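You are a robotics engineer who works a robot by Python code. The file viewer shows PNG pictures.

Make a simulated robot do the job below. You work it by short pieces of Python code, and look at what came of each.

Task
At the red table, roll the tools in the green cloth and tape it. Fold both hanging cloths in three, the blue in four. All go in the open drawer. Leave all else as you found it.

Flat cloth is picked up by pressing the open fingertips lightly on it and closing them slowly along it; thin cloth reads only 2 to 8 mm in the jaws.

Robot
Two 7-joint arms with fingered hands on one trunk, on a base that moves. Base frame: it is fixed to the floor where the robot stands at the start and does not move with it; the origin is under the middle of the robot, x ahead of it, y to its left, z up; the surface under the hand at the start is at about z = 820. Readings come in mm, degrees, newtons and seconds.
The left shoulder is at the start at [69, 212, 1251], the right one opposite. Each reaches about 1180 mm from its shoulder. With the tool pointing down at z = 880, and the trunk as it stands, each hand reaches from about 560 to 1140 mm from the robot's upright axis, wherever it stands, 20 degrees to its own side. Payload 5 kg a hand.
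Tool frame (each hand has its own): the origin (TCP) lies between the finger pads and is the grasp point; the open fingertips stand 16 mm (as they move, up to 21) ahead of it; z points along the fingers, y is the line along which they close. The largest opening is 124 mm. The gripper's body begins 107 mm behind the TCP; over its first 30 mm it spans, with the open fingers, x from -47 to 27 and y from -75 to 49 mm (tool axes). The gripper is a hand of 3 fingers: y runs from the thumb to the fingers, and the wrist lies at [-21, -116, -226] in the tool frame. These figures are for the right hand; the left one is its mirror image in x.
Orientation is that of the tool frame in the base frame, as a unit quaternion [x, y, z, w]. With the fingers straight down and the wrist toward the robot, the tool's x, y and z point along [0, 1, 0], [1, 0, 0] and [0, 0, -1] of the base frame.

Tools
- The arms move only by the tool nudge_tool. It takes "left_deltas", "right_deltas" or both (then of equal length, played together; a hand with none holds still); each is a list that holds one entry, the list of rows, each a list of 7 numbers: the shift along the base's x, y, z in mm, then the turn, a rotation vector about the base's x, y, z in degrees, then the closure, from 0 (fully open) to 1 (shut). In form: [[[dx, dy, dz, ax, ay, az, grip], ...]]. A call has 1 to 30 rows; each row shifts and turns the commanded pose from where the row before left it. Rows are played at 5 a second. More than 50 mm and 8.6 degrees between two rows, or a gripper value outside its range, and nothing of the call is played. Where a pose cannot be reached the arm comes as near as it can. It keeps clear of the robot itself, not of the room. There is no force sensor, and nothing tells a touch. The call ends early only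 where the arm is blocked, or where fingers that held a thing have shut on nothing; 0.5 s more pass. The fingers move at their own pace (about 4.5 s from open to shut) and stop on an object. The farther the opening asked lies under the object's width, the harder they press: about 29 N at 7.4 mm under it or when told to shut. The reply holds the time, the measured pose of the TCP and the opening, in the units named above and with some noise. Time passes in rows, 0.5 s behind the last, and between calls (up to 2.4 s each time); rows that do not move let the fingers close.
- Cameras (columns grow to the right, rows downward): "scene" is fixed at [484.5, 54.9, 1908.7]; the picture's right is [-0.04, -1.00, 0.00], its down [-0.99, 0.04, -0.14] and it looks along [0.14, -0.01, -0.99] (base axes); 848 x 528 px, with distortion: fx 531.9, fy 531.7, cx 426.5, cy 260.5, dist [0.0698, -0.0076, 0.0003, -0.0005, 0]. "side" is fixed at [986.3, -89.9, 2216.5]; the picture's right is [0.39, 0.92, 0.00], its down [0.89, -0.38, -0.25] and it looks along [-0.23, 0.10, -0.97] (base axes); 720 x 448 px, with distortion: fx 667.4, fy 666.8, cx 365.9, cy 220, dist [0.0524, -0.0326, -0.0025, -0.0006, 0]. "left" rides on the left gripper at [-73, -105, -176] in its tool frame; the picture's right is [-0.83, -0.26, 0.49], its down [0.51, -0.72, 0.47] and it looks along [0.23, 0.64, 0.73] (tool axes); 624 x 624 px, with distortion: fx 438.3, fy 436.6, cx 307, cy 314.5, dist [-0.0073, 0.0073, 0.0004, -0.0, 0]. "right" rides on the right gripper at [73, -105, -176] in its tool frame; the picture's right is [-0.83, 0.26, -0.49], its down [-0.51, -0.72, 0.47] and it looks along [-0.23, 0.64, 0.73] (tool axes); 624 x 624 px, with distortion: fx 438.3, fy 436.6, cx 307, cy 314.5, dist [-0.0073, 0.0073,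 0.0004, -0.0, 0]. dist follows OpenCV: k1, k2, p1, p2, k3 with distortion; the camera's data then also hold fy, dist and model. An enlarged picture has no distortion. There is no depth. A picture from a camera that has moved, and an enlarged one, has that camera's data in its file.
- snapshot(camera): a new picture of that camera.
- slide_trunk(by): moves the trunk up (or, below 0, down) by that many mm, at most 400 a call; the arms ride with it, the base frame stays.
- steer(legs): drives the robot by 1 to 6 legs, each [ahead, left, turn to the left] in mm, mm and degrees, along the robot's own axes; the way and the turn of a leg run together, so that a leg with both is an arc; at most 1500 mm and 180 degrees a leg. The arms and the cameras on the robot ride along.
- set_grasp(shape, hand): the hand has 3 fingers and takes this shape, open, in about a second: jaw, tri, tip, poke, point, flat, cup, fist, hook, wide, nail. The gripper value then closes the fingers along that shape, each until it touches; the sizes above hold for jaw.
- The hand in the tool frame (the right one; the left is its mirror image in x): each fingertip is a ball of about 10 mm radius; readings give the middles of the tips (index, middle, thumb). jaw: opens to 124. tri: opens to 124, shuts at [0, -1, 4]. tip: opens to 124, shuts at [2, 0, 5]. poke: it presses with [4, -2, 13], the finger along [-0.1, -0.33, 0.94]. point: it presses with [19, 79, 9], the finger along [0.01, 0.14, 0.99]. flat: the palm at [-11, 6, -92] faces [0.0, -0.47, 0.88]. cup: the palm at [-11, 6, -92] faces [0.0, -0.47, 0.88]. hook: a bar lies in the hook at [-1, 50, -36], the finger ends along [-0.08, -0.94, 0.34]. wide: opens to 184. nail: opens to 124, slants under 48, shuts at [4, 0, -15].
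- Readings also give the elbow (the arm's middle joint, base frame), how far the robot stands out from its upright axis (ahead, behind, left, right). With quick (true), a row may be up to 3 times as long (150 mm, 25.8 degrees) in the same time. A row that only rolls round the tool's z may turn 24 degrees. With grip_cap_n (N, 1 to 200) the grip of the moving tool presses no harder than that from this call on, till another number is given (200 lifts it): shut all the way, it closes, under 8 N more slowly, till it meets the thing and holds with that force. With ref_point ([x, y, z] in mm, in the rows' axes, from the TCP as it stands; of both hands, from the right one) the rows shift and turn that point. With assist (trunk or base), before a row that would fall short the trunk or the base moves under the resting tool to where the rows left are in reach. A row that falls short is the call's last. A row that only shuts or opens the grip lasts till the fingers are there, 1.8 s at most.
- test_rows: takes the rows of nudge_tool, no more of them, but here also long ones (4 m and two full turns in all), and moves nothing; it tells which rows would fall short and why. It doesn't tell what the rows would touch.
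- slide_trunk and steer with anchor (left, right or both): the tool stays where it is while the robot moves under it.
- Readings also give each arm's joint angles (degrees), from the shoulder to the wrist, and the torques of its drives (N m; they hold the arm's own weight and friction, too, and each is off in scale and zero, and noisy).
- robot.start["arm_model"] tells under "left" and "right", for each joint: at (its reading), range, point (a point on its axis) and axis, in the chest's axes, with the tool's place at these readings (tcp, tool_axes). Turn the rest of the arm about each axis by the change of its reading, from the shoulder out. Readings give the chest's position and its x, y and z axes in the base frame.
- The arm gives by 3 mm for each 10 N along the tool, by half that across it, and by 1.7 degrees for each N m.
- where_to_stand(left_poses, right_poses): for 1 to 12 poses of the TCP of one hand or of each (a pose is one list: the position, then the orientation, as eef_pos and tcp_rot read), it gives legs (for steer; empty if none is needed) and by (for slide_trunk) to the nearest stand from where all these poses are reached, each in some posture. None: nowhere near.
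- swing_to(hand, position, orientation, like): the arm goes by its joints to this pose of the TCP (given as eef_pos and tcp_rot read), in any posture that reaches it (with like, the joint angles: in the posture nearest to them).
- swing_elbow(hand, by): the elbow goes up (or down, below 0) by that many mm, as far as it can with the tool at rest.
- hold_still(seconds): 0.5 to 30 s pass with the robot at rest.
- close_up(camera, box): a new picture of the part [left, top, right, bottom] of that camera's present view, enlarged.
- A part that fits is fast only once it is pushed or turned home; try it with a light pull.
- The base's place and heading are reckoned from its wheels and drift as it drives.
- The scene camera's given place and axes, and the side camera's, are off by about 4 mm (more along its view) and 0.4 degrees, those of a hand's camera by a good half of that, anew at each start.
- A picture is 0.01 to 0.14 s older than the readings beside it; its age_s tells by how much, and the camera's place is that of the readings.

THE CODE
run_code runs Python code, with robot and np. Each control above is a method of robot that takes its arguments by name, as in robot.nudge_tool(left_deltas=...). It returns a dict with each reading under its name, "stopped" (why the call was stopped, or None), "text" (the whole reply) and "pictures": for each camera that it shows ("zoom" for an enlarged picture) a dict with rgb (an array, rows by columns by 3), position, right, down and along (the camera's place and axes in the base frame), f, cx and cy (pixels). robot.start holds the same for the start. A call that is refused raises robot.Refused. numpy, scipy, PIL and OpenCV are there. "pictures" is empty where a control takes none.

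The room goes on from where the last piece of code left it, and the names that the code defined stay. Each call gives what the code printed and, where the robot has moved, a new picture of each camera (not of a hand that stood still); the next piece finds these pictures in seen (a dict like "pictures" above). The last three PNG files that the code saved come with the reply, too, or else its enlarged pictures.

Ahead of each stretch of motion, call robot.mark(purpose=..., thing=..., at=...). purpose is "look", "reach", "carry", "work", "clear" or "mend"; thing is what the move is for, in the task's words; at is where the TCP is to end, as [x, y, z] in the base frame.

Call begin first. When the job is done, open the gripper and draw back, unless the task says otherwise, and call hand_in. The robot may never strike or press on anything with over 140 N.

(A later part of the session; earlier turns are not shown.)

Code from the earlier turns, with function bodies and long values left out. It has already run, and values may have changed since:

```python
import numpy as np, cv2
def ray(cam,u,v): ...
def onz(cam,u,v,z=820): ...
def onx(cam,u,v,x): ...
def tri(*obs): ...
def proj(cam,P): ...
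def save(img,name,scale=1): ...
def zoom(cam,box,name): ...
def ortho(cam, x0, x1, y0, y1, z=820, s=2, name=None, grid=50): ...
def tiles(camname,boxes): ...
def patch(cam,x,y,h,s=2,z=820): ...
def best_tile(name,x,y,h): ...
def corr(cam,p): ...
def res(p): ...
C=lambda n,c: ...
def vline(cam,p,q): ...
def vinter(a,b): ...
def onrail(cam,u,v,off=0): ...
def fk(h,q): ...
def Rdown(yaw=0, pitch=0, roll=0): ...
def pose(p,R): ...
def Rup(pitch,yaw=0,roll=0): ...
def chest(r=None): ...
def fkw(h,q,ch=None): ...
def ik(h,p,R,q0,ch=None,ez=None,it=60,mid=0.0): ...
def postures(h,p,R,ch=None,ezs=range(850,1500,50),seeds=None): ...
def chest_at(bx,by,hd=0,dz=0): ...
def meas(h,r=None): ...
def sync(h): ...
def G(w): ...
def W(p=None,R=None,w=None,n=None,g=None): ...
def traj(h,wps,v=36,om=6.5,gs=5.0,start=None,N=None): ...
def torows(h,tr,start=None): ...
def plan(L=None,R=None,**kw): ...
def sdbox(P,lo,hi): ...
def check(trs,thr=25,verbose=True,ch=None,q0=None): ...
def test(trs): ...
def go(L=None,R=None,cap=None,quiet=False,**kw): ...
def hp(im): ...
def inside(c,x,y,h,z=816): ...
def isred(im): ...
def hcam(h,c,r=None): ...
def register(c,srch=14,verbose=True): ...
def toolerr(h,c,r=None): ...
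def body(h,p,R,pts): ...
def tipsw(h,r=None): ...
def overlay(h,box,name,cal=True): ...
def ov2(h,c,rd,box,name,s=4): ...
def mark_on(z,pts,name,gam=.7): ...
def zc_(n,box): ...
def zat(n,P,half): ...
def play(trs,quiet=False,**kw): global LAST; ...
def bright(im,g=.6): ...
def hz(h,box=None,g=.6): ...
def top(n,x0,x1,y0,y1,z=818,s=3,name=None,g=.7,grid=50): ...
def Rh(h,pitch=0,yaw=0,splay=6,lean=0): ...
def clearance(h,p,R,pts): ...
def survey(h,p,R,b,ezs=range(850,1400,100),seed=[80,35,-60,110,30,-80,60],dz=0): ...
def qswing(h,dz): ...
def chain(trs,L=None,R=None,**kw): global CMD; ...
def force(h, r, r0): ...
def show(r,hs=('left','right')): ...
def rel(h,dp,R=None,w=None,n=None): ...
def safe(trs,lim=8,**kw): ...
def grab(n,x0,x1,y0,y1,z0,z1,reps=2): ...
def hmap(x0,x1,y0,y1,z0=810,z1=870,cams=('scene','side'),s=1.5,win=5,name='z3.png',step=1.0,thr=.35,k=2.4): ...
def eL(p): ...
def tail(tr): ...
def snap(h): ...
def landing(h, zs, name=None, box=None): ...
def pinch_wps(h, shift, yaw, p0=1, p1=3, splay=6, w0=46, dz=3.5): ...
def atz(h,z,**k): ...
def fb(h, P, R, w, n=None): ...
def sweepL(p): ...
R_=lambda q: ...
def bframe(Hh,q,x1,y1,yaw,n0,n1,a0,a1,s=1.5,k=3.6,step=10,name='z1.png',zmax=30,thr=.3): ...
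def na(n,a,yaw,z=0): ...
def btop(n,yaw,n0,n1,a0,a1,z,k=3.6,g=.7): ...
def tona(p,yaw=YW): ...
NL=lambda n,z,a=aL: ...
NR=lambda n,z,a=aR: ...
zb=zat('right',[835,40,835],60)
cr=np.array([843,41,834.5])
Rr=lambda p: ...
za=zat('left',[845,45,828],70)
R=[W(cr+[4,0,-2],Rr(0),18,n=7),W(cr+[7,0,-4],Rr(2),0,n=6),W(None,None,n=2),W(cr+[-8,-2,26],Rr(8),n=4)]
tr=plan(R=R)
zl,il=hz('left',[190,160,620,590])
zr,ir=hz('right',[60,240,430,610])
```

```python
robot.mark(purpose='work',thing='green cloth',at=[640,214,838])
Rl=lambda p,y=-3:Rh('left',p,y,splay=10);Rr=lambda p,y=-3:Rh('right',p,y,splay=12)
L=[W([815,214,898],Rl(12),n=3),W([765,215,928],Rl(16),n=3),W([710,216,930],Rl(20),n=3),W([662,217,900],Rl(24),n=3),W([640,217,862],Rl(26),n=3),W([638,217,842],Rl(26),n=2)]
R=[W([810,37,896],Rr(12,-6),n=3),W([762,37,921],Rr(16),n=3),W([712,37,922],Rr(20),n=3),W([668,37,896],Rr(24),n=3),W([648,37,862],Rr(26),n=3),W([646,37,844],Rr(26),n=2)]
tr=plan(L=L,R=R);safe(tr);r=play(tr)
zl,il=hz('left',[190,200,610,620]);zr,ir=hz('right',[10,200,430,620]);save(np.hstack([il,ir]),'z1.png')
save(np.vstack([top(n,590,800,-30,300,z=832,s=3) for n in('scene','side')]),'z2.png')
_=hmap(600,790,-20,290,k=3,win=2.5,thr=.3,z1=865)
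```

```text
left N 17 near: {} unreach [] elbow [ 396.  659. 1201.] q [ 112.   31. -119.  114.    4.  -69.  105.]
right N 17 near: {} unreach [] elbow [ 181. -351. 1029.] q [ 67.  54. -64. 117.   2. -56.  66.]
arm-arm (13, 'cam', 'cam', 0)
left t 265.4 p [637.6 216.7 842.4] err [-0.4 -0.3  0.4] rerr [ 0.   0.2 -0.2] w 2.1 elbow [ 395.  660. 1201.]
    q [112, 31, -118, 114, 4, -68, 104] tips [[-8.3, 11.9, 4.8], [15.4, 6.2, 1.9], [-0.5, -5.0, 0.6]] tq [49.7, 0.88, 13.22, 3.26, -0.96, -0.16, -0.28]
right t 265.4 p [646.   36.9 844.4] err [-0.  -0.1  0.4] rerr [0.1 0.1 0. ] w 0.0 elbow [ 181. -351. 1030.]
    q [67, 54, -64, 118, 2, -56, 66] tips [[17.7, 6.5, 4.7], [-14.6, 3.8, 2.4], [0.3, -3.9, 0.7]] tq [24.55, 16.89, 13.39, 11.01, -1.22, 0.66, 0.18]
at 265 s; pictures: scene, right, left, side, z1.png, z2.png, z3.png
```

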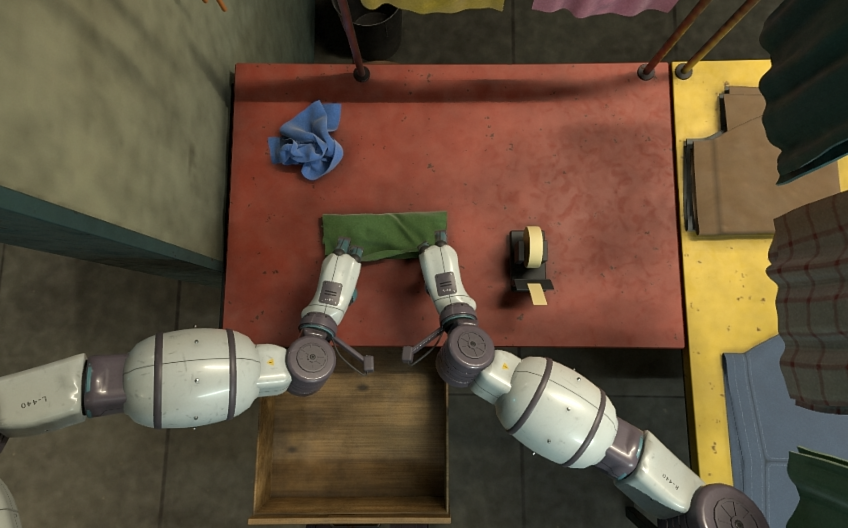

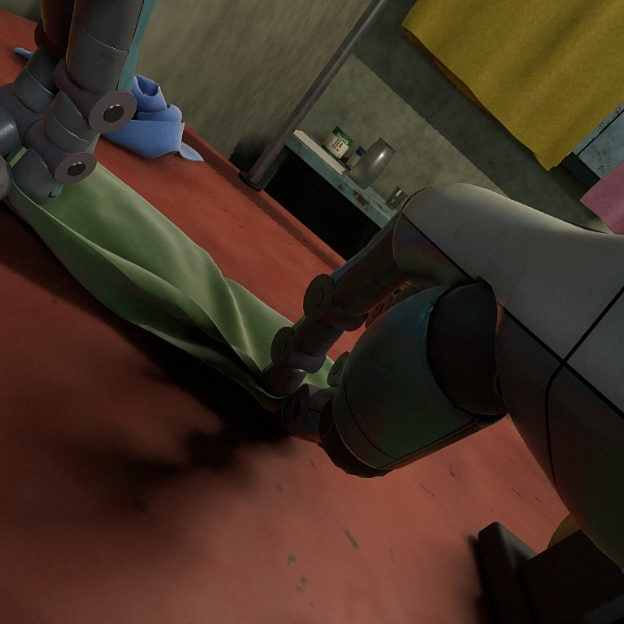

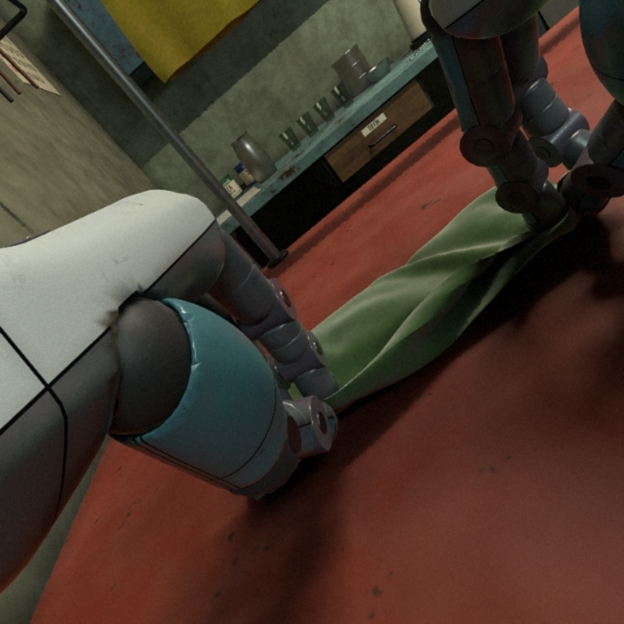

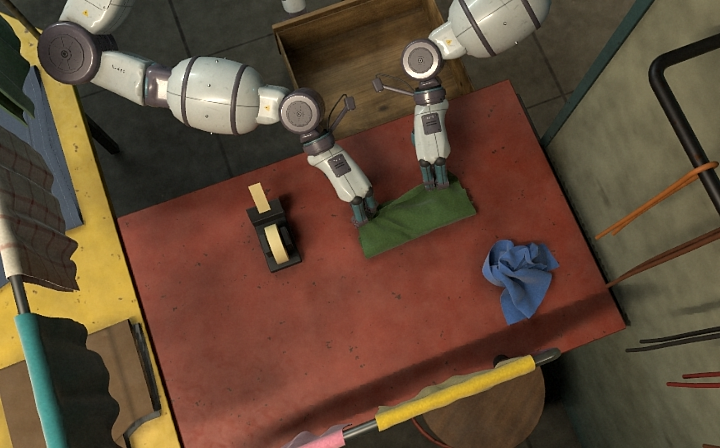

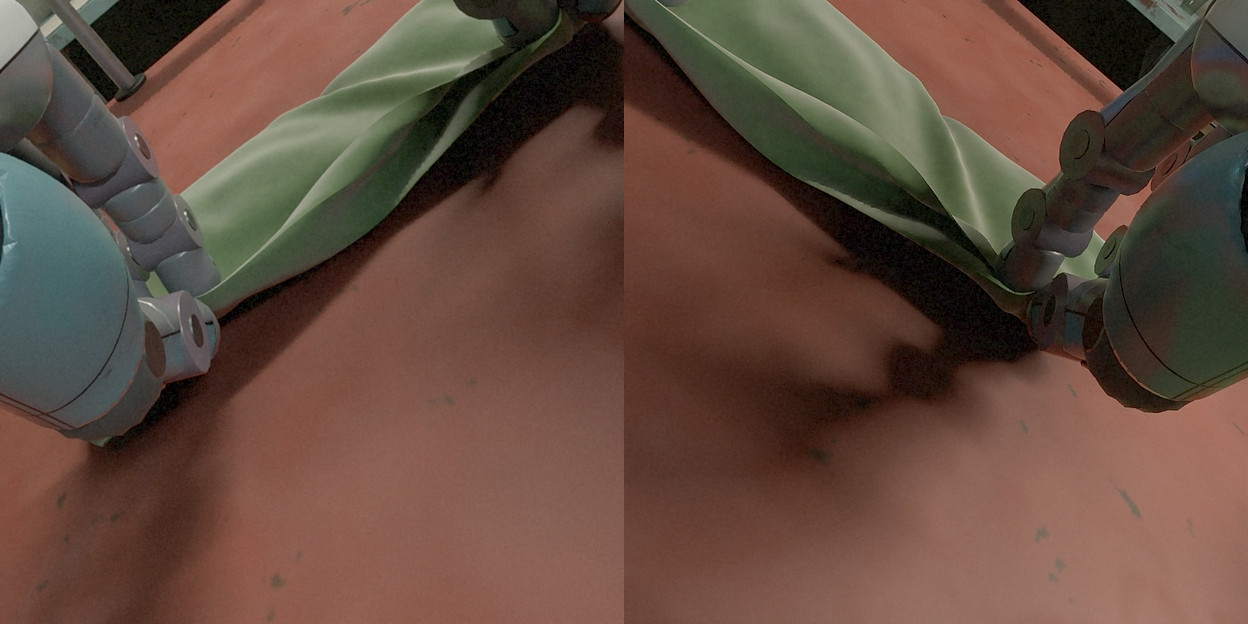

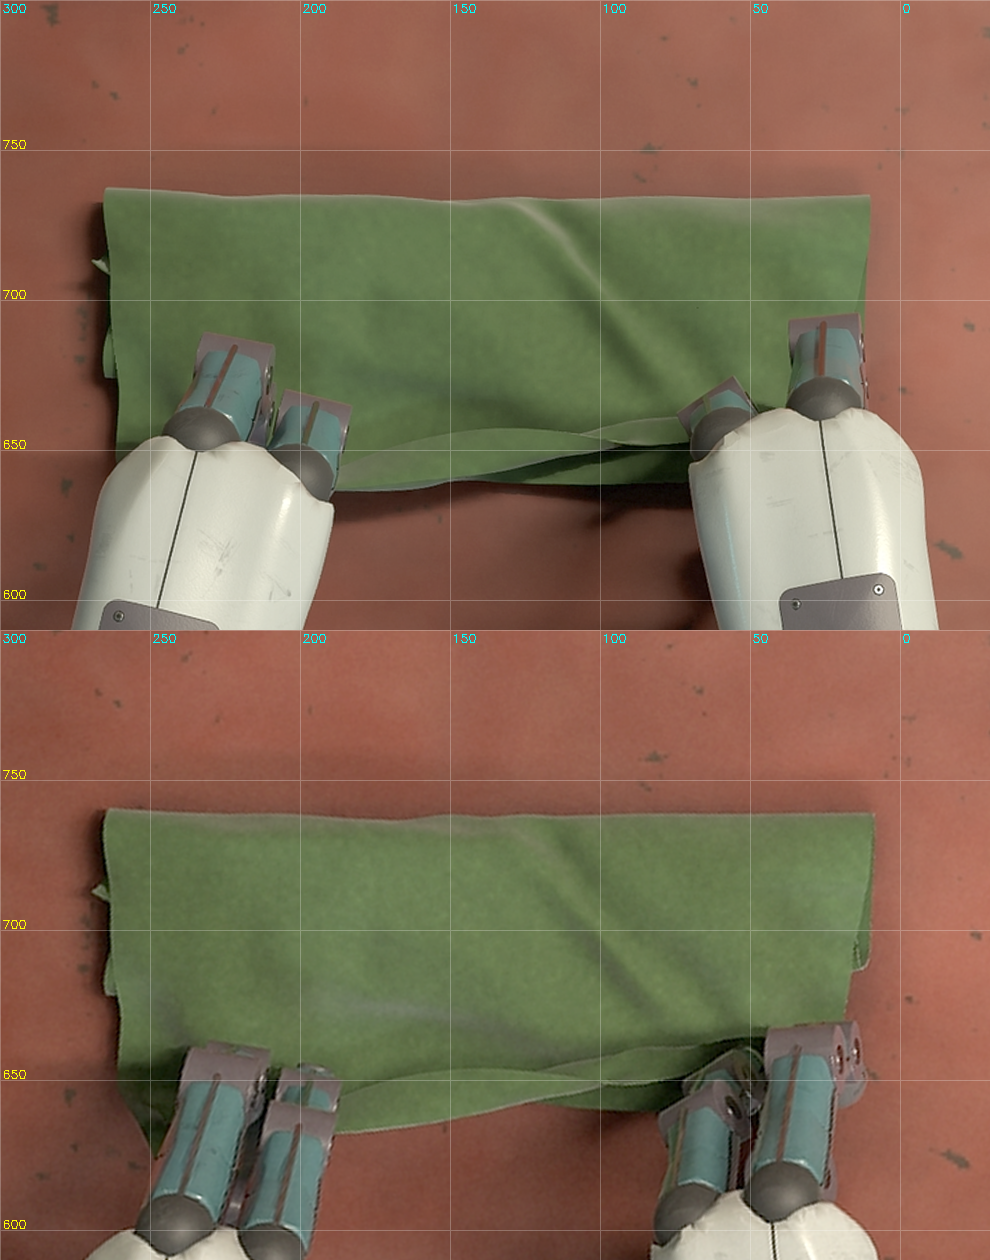

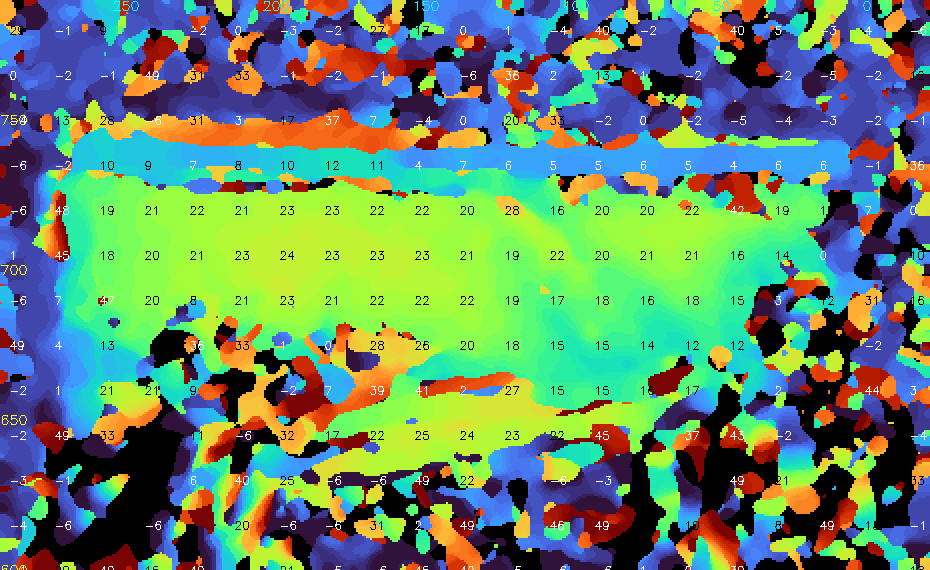

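```python
robot.mark(purpose='clear',thing='green cloth',at=[595,225,880])
L=[W([634,217,837],Rl(10),n=2),W([630,217,836],Rl(4),24,n=5),W([588,218,835.5],Rl(3),26,n=5),W([585,228,880],Rl(16),30,n=3)]
R=[W([642,37,840],Rr(10),n=2),W([638,37,839],Rr(4),24,n=5),W([600,37,839],Rr(4),26,n=5),W([610,25,884],Rr(24),30,n=3)]
tr=plan(L=L,R=R);safe(tr);r=play(tr)
zl,il=hz('left',[190,200,610,620]);zr,ir=hz('right',[10,200,430,620]);save(np.hstack([il,ir]),'z1.png')
save(np.vstack([top(n,570,780,-30,300,z=825,s=3) for n in('scene','side')]),'z2.png')
_=hmap(590,780,-20,290,k=3,win=2.5,thr=.3,z1=865)
```

```text
left N 16 near: {} unreach [] elbow [ 388.  679. 1251.] q [ 119.   33. -118.  122.   19.  -68.  101.]
right N 16 near: {'sidecloth': (5, 'fore', 15)} unreach [] elbow [ 168. -376. 1064.] q [ 70.  59. -64. 125.   7. -60.  65.]
arm-arm (38, 'cam', 'cam', 9)
Traceback (most recent call last):
  File "code134", line 4, in <module>
    tr=plan(L=L,R=R);safe(tr);r=play(tr)
                     ~~~~^^^^
  File "code54", line 11, in safe
    if bad or aa<8 or re.search(r'unreach \[\d',s): raise RuntimeError(f'not safe {bad} {aa}')
                                                    ^^^^^^^^^^^^^^^^^^^^^^^^^^^^^^^^^^^^^^^^^^
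RuntimeError: not safe [('sidecloth', 5)] 38
at 265 s; pictures: none, as the robot has not moved
```

```python
R=[W([642,37,840],Rr(10),n=2),W([638,37,839],Rr(4),24,n=5),W([602,37,839],Rr(5),26,n=5),W([610,25,872],Rr(34),30,n=4)]
L=[W([634,217,837],Rl(10),n=2),W([630,217,836],Rl(4),24,n=5),W([588,218,835.5],Rl(3),26,n=5),W([590,222,880],Rl(10),34,n=4)]
tr=plan(L=L,R=R);safe(tr);r=play(tr)
zl,il=hz('left',[190,200,610,620]);zr,ir=hz('right',[10,200,430,620]);save(np.hstack([il,ir]),'z1.png')
save(np.vstack([top(n,570,780,-30,300,z=825,s=3) for n in('scene','side')]),'z2.png')
_=hmap(590,780,-20,290,k=3,win=2.5,thr=.3,z1=865)
```

```text
left N 19 near: {} unreach [] elbow [ 392.  672. 1265.] q [ 120.   32. -117.  119.   29.  -65.   97.]
right N 19 near: {'sidecloth': (8, 'fore', 17)} unreach [] elbow [ 146. -375. 1040.] q [ 63.  59. -63. 125. -11. -57.  73.]
arm-arm (38, 'cam', 'cam', 10)
left t 269.8 p [589.5 221.5 880.9] err [-0.5 -0.5  0.9] rerr [-0.3  0.1  0.1] w 32.2 elbow [ 391.  673. 1262.]
    q [120, 33, -117, 119, 29, -65, 97] tips [[-9.1, 27.1, 5.5], [16.3, 26.5, 5.4], [-0.3, -28.0, 4.7]] tq [48.77, -0.97, 13.08, 1.01, -0.72, 0.07, -0.34]
right t 269.8 p [610.4  25.1 872.2] err [0.4 0.1 0.2] rerr [-0.2  0.  -0.1] w 29.6 elbow [ 145. -374. 1037.]
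    q [62, 59, -63, 125, -11, -57, 73] tips [[9.1, 25.4, 5.2], [-16.1, 25.1, 5.4], [0.2, -25.4, 4.0]] tq [21.12, 18.68, 13.25, 11.13, -1.56, 0.42, 0.28]
at 270 s; pictures: scene, right, left, side, z1.png, z2.png, z3.png
```

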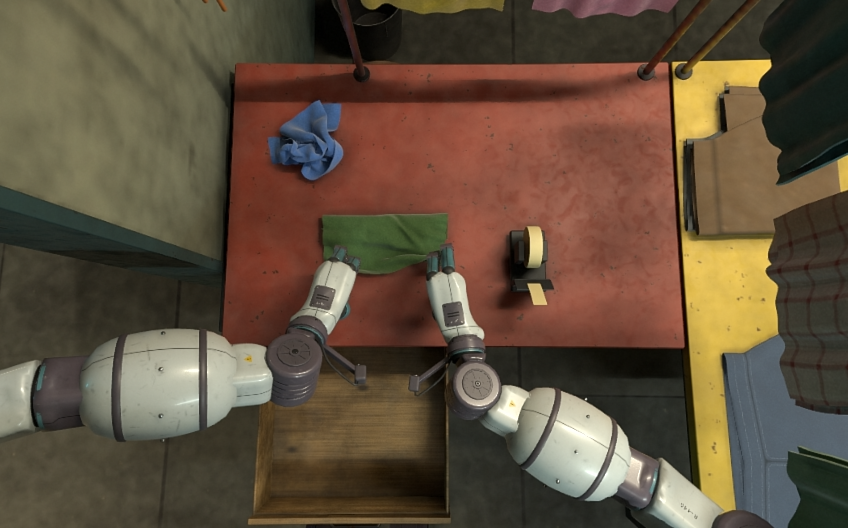

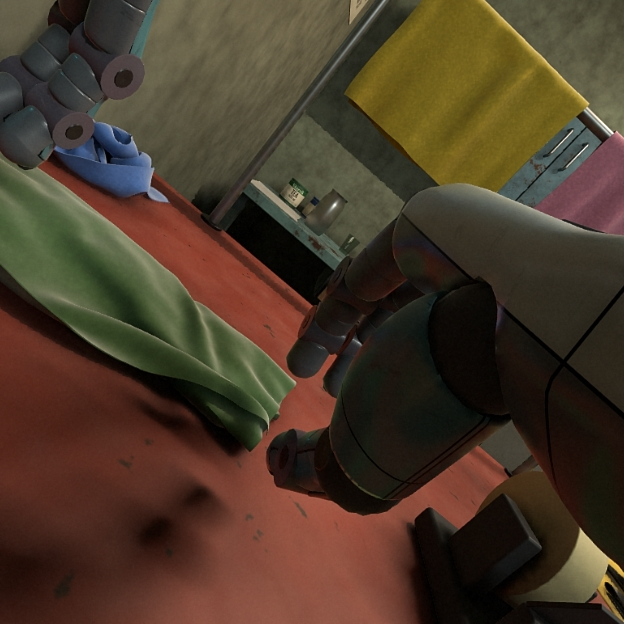

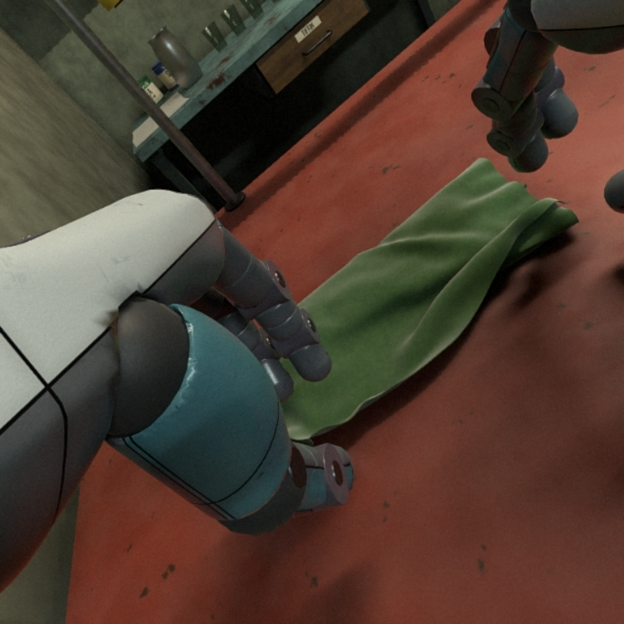

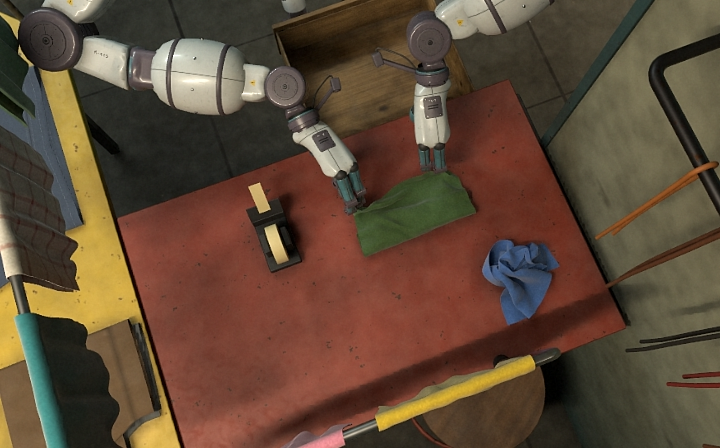

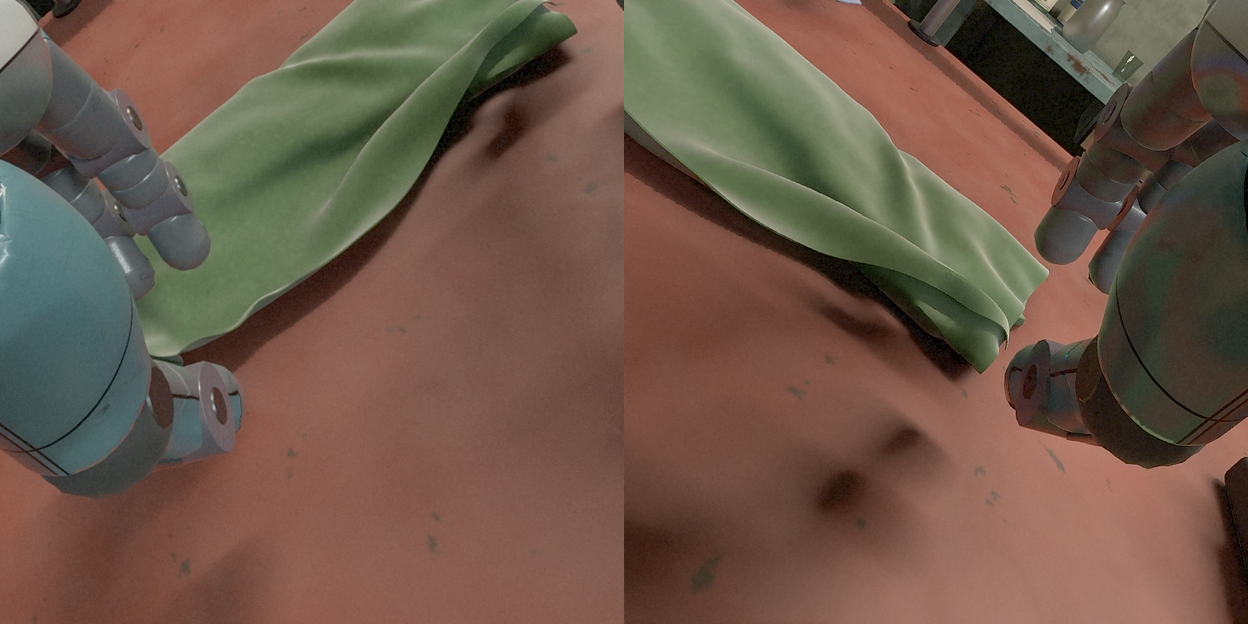

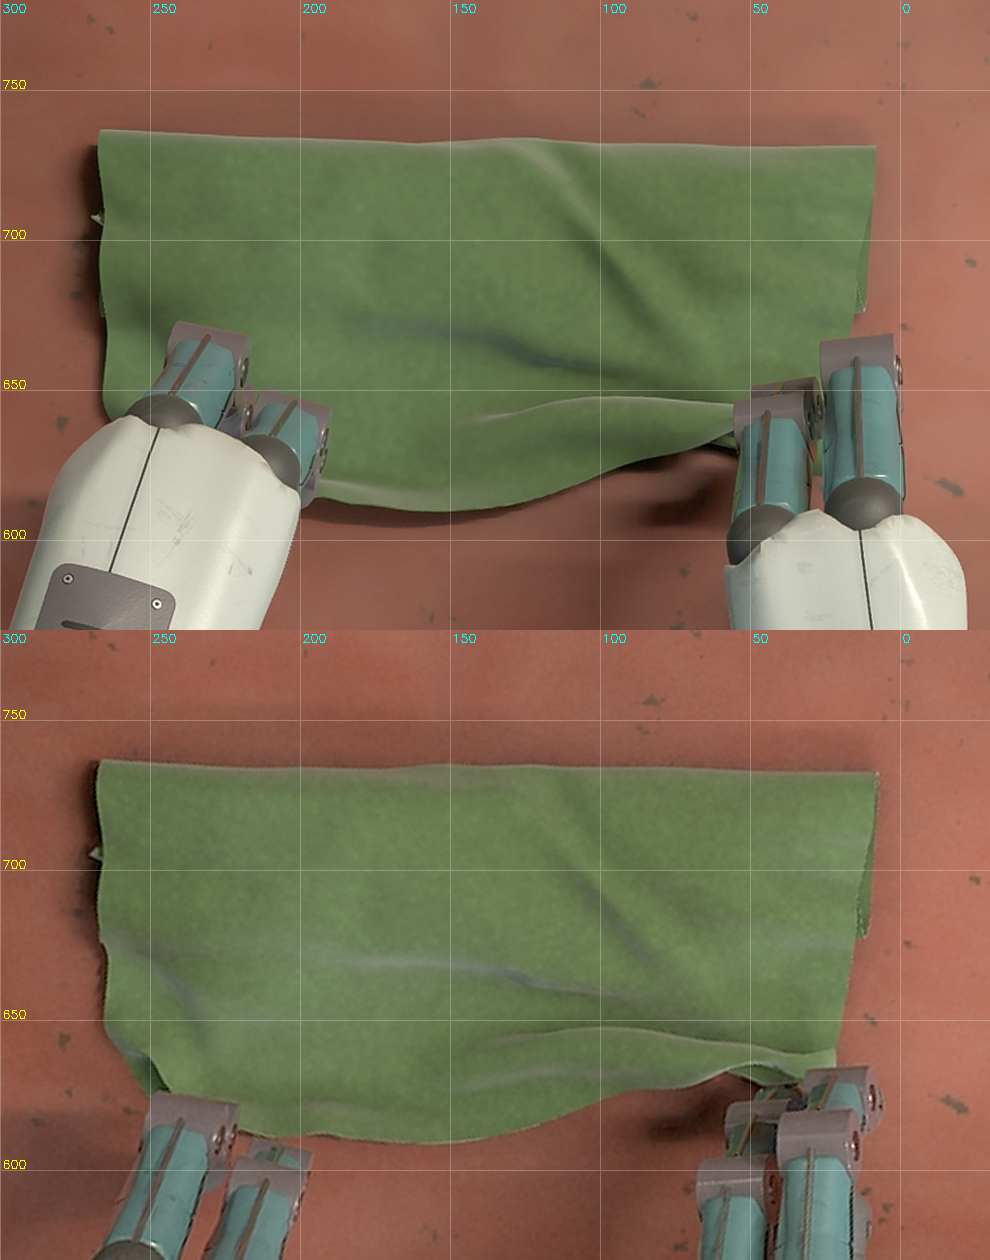

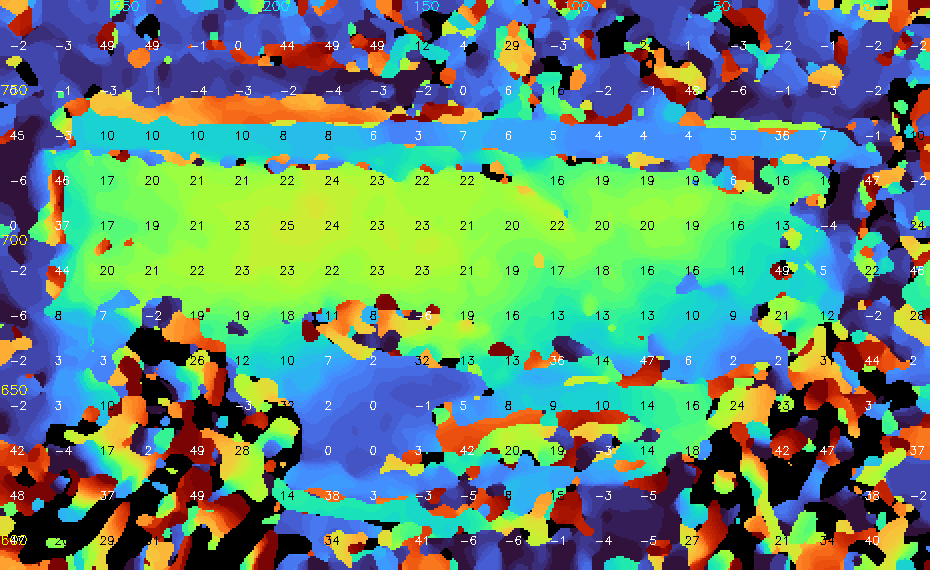

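```python
Rt=Rh('left',-6,-1,splay=0)
def ft(x,z,n,y=161,w=40): return fb('left',[x-2,y,z],Rt,w,n)
robot.mark(purpose='reach',thing='green cloth',at=[655,158,856])
tr=plan(L=[W([630,190,885],Rh('left',2,-2,splay=5),38,n=3),ft(686,866,3),ft(686,847.5,3)],R=[W([625,-20,880],Rh('right',38,-3,splay=10),30,n=3),W(None,None,n=6)]);safe(tr);r=play(tr)
print(tipsw('left').round(1))
zl,il=hz('left',[190,200,610,620]);zr,ir=hz('right',[0,140,330,470]);save(np.hstack([il,ir]),'z1.png')
```

```text
left N 9 near: {} unreach [] elbow [ 433.  572. 1256.] q [ 119.   20. -113.   97.   56.  -64.   90.]
right N 9 near: {'sidecloth': (-11, 'fore', 8)} unreach [] elbow [ 122. -391. 1053.] q [ 60.  62. -60. 123. -17. -52.  79.]
arm-arm (75, 'cam', 'palm', 8)
Traceback (most recent call last):
  File "code136", line 4, in <module>
    tr=plan(L=[W([630,190,885],Rh('left',2,-2,splay=5),38,n=3),ft(686,866,3),ft(686,847.5,3)],R=[W([625,-20,880],Rh('right',38,-3,splay=10),30,n=3),W(None,None,n=6)]);safe(tr);r=play(tr)
                                                                                                                                                                       ~~~~^^^^
  File "code54", line 11, in safe
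    if bad or aa<8 or re.search(r'unreach \[\d',s): raise RuntimeError(f'not safe {bad} {aa}')
                                                    ^^^^^^^^^^^^^^^^^^^^^^^^^^^^^^^^^^^^^^^^^^
RuntimeError: not safe [('sidecloth', -11)] 75
at 270 s; pictures: none, as the robot has not moved
```

```python
tr=plan(L=[W([630,190,885],Rh('left',2,-2,splay=5),38,n=3),ft(686,866,3),ft(686,847.5,3)]);safe(tr);r=play(tr)
print(tipsw('left').round(1))
zl,il=hz('left',[190,200,610,620]);zr,ir=hz('right',[0,140,330,470]);save(np.hstack([il,ir]),'z1.png')
```

```text
left N 9 near: {} unreach [] elbow [ 433.  572. 1256.] q [ 119.   20. -113.   97.   56.  -64.   90.]
arm-arm (46, 'cam', 'palm', 8)
left t 272.4 p [653.6 158.6 855.7] err [-0.5  0.1  0.2] rerr [ 0.  -0.1 -0.2] w 38.0 elbow [ 433.  572. 1257.]
    q [119, 20, -113, 97, 56, -64, 90] tips [[-9.1, 29.2, 5.0], [16.1, 29.5, 5.2], [-0.1, -30.4, 4.2]] tq [55.76, 0.49, 13.49, -0.79, -0.64, 0.27, -0.31]
[[681.9 148.9 847.7]
 [682.7 174.1 847.5]
 [622.9 159.2 854.7]]
at 272 s; pictures: scene, left, side, z1.png
```

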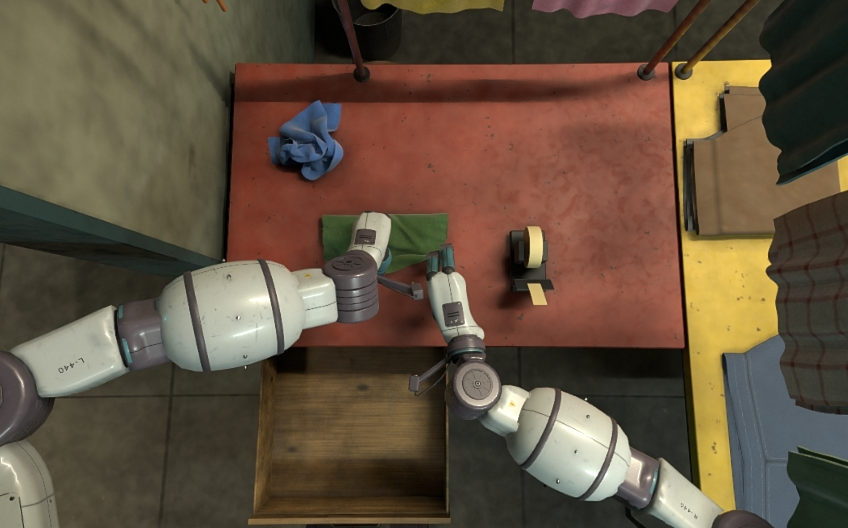

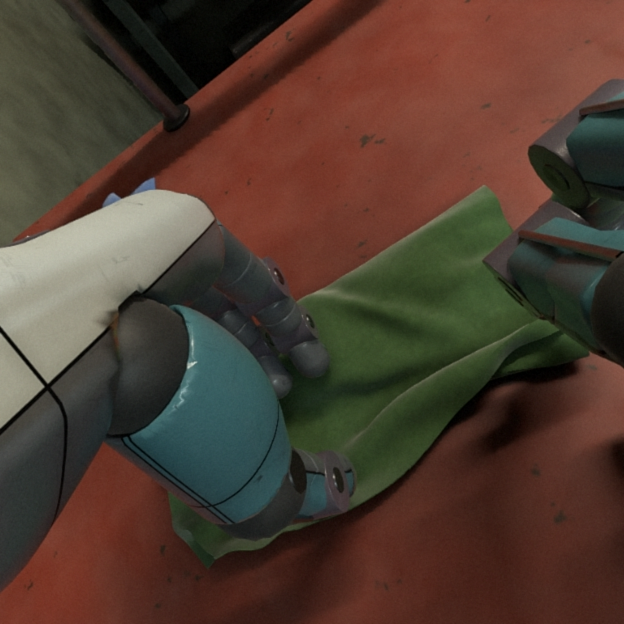

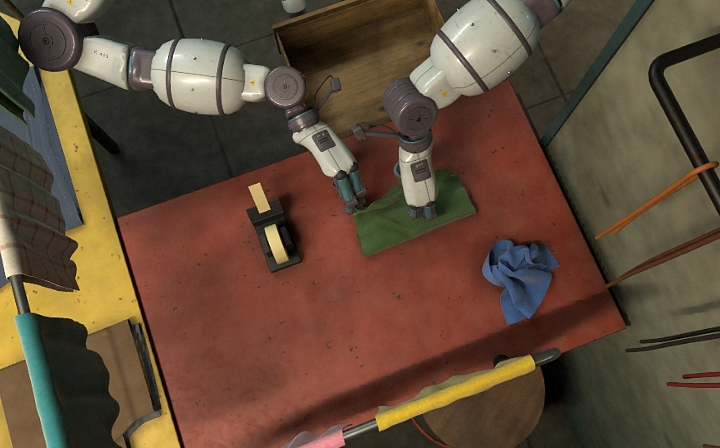

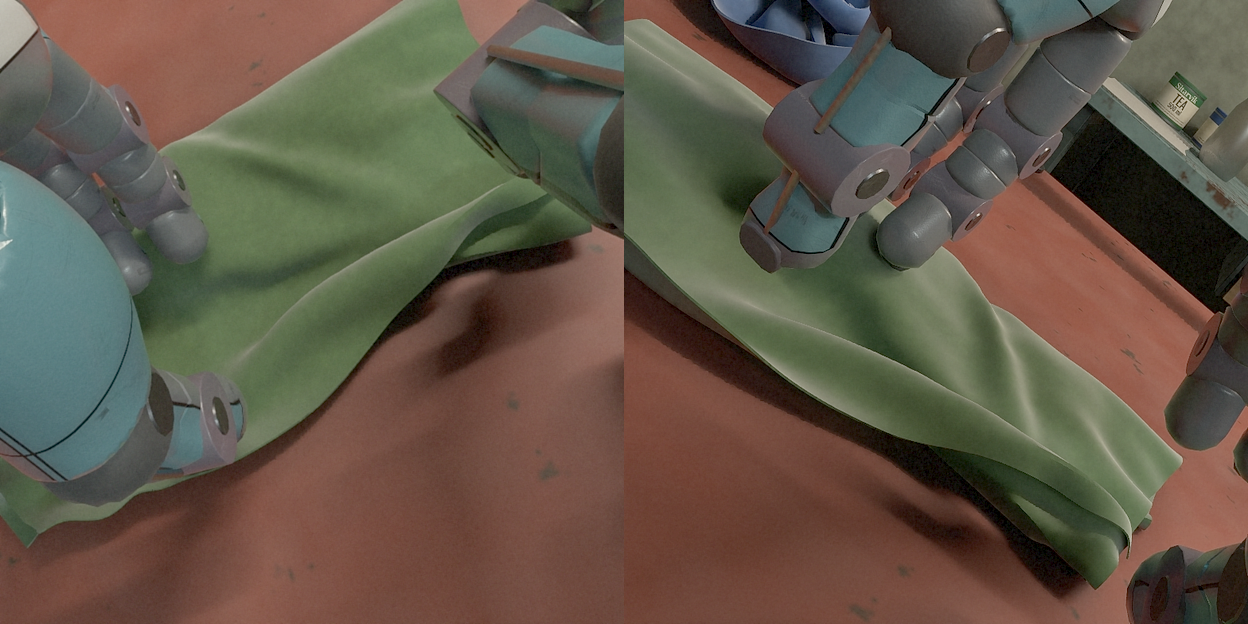

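```python
tr=plan(L=[ft(689,844.3,2)]);safe(tr);r=play(tr)
print(tipsw('left').round(1))
```

```text
left N 2 near: {} unreach [] elbow [ 433.  570. 1255.] q [ 119.   20. -113.   96.   56.  -64.   89.]
arm-arm (45, 'cam', 'palm', 1)
left t 273.3 p [656.7 158.2 853. ] err [-0.4 -0.3  0.7] rerr [ 0.  -0.2 -0.1] w 38.0 elbow [ 433.  571. 1255.]
    q [118, 20, -113, 96, 56, -64, 89] tips [[-9.1, 29.2, 5.0], [16.1, 29.5, 5.2], [-0.1, -30.4, 4.2]] tq [54.51, 0.76, 12.97, -1.26, -0.53, 0.18, -0.31]
[[685.1 148.5 845.1]
 [685.8 173.7 844.9]
 [626.  158.7 851.9]]
at 273 s; pictures: scene, left, side
```

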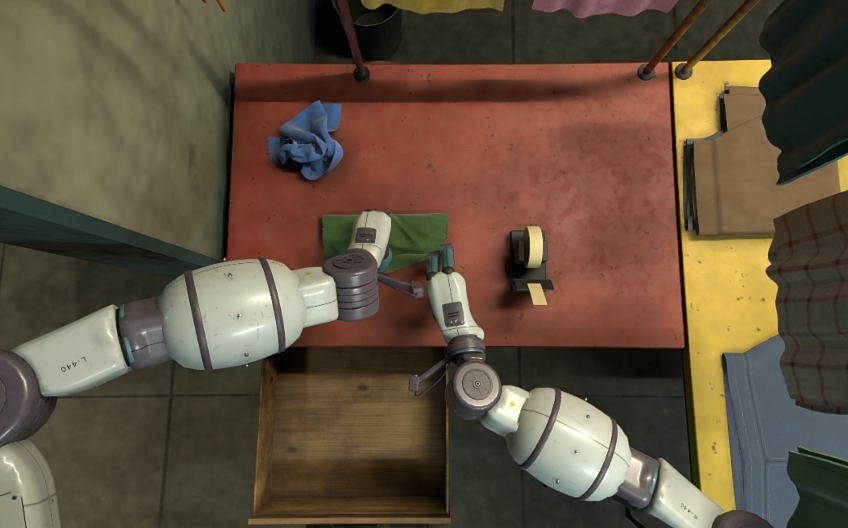

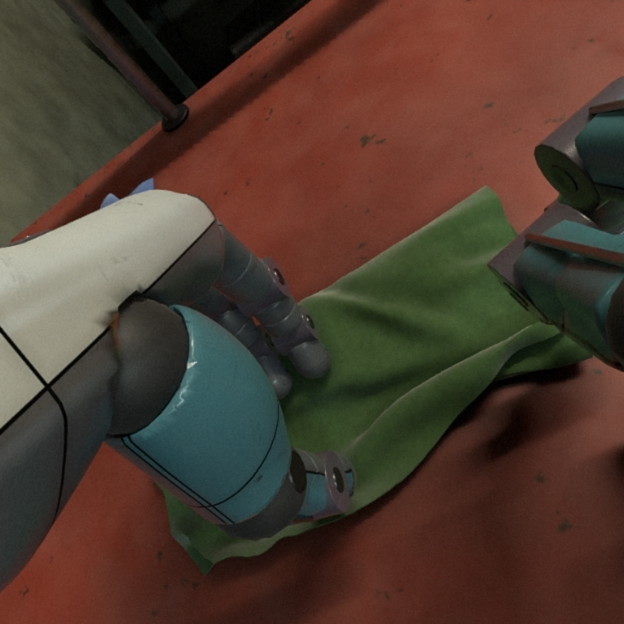

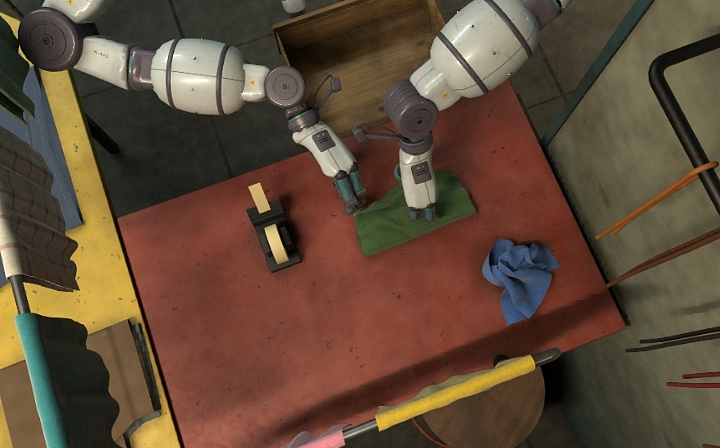

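```python
robot.mark(purpose='work',thing='green cloth',at=[727,158,852])
tr=plan(L=[ft(690,843.3,1),ft(759,844,9)]);safe(tr);r=play(tr)
zl,il=hz('left',[190,200,610,620]);zr,ir=hz('right',[0,140,330,470]);save(np.hstack([il,ir]),'z1.png')
save(np.vstack([top(n,600,820,-30,300,z=828,s=3) for n in('scene','side')]),'z2.png')
```

```text
left N 10 near: {} unreach [] elbow [ 439.  546. 1246.] q [ 117.   17. -112.   84.   61.  -59.   80.]
arm-arm (44, 'cam', 'palm', 0)
left t 275.6 p [726.7 158.2 853.3] err [-0.4 -0.3  1.3] rerr [ 0.  -0.2 -0.1] w 39.5 elbow [ 439.  547. 1245.]
    q [117, 17, -112, 84, 60, -60, 80] tips [[-8.7, 29.9, 4.6], [16.1, 29.5, 5.2], [-0.1, -30.4, 4.2]] tq [57.04, -0.03, 13.07, -2.49, -0.48, 0.34, -0.32]
at 276 s; pictures: scene, left, side, z1.png, z2.png
```

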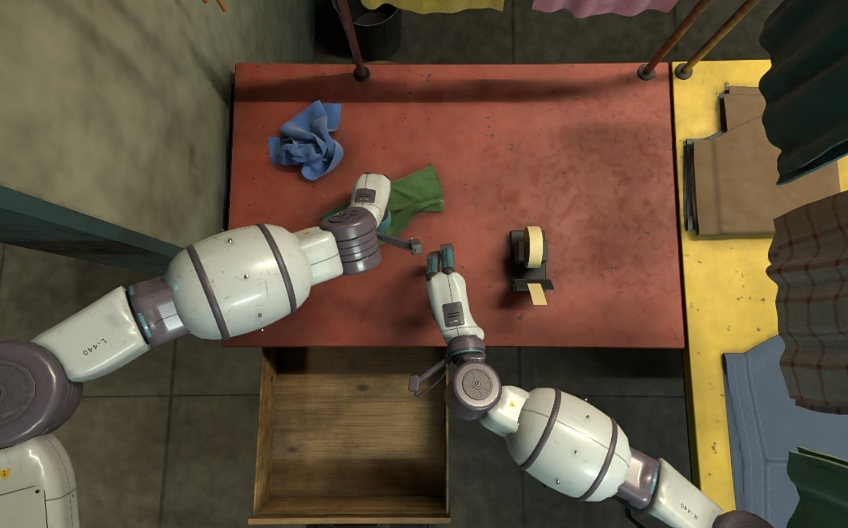

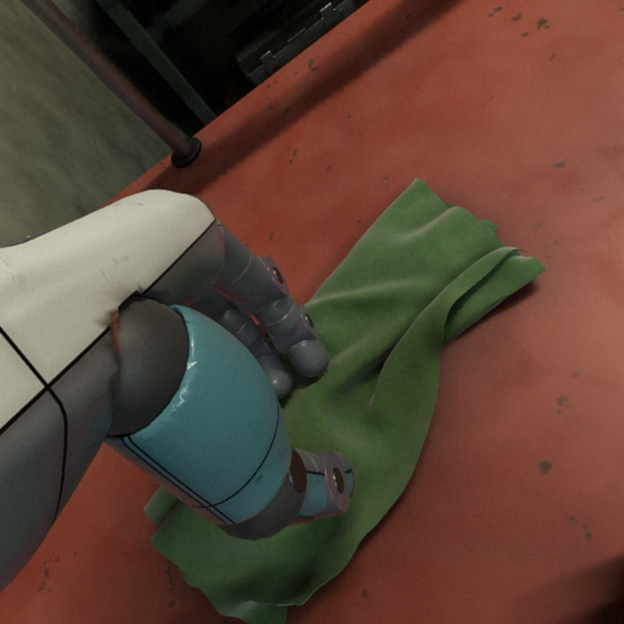

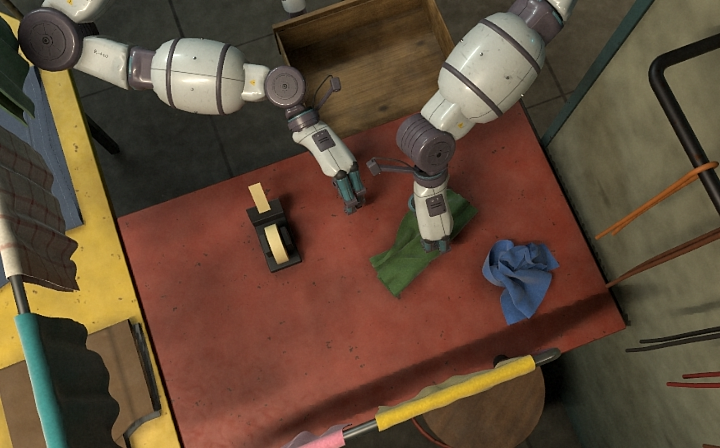

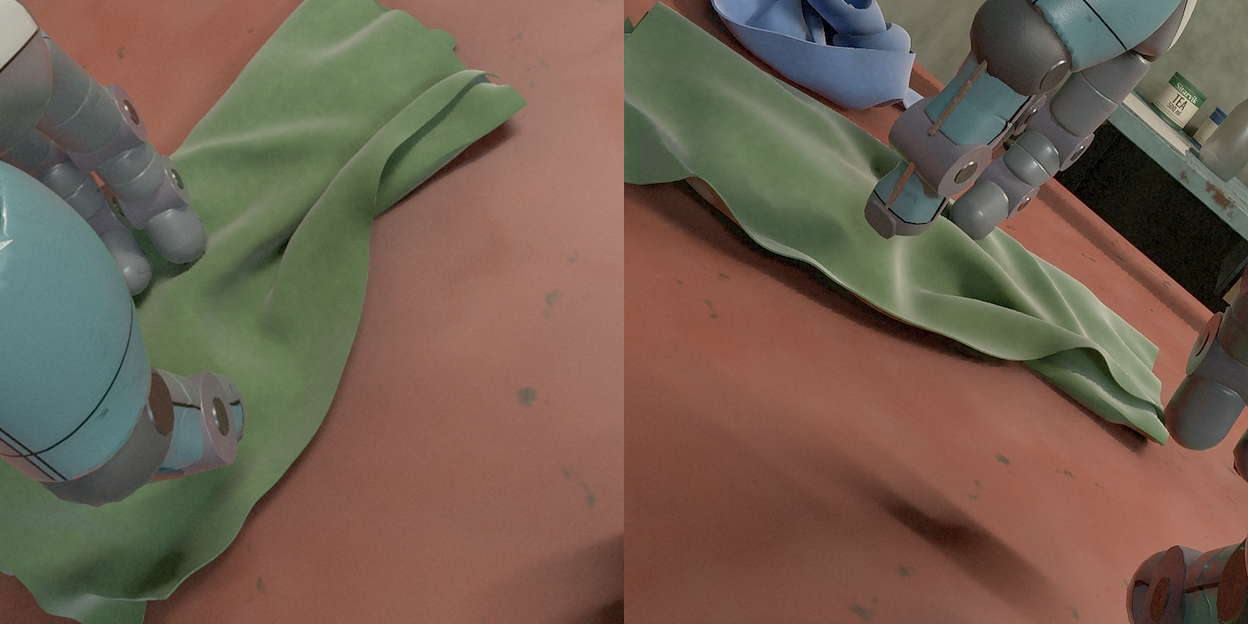

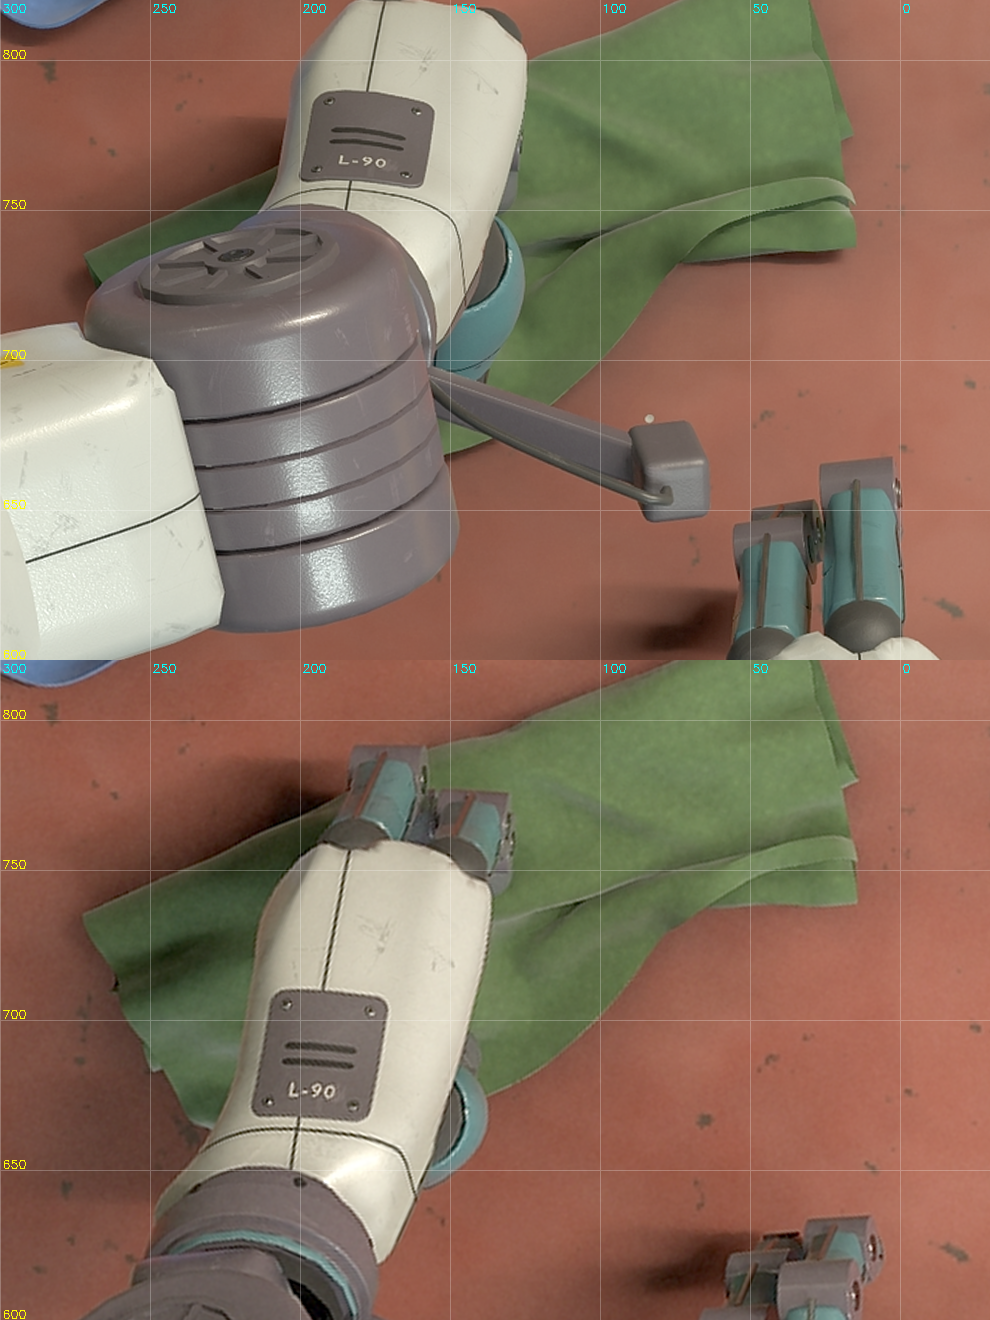

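```python
robot.mark(purpose='reach',thing='green cloth',at=[665,245,880])
tr=plan(L=[rel('left',[0,0,22],None,n=2),W([665,262,888],Rh('left',10,18),50,n=5)]);safe(tr);r=play(tr)
YW=22
zl,il=landing('left',818,box=[190,200,610,620]);save(il,'z1.png')
save(np.vstack([btop(n,YW,620,820,-10,320,826,k=3.2) for n in('scene','side')]),'z2.png')
Hh,q,_=hmap(610,860,-10,300,k=3,win=2.5,thr=.3,z0=810,z1=860,name=None,step=.7)
bframe(Hh,q,860,300,YW,640,810,0,310,name='z3.png',zmax=35)
```

```text
left N 7 near: {} unreach [] elbow [ 409.  636. 1275.] q [ 122.   28. -117.  108.   38.  -76.  109.]
arm-arm (73, 'cam', 'fing', 0)
left t 277.7 p [664.8 261.6 888.5] err [-0.2 -0.4  0.5] rerr [-0.2  0.1  0.1] w 48.1 elbow [ 408.  637. 1276.]
    q [121, 28, -117, 108, 38, -76, 109] tips [[-8.6, 35.1, 5.9], [15.9, 35.0, 5.4], [0.6, -35.1, 4.0]] tq [53.6, -0.54, 13.66, -1.08, -0.87, -0.22, -0.29]
at 278 s; pictures: scene, left, side, z1.png, z2.png, z3.png
```

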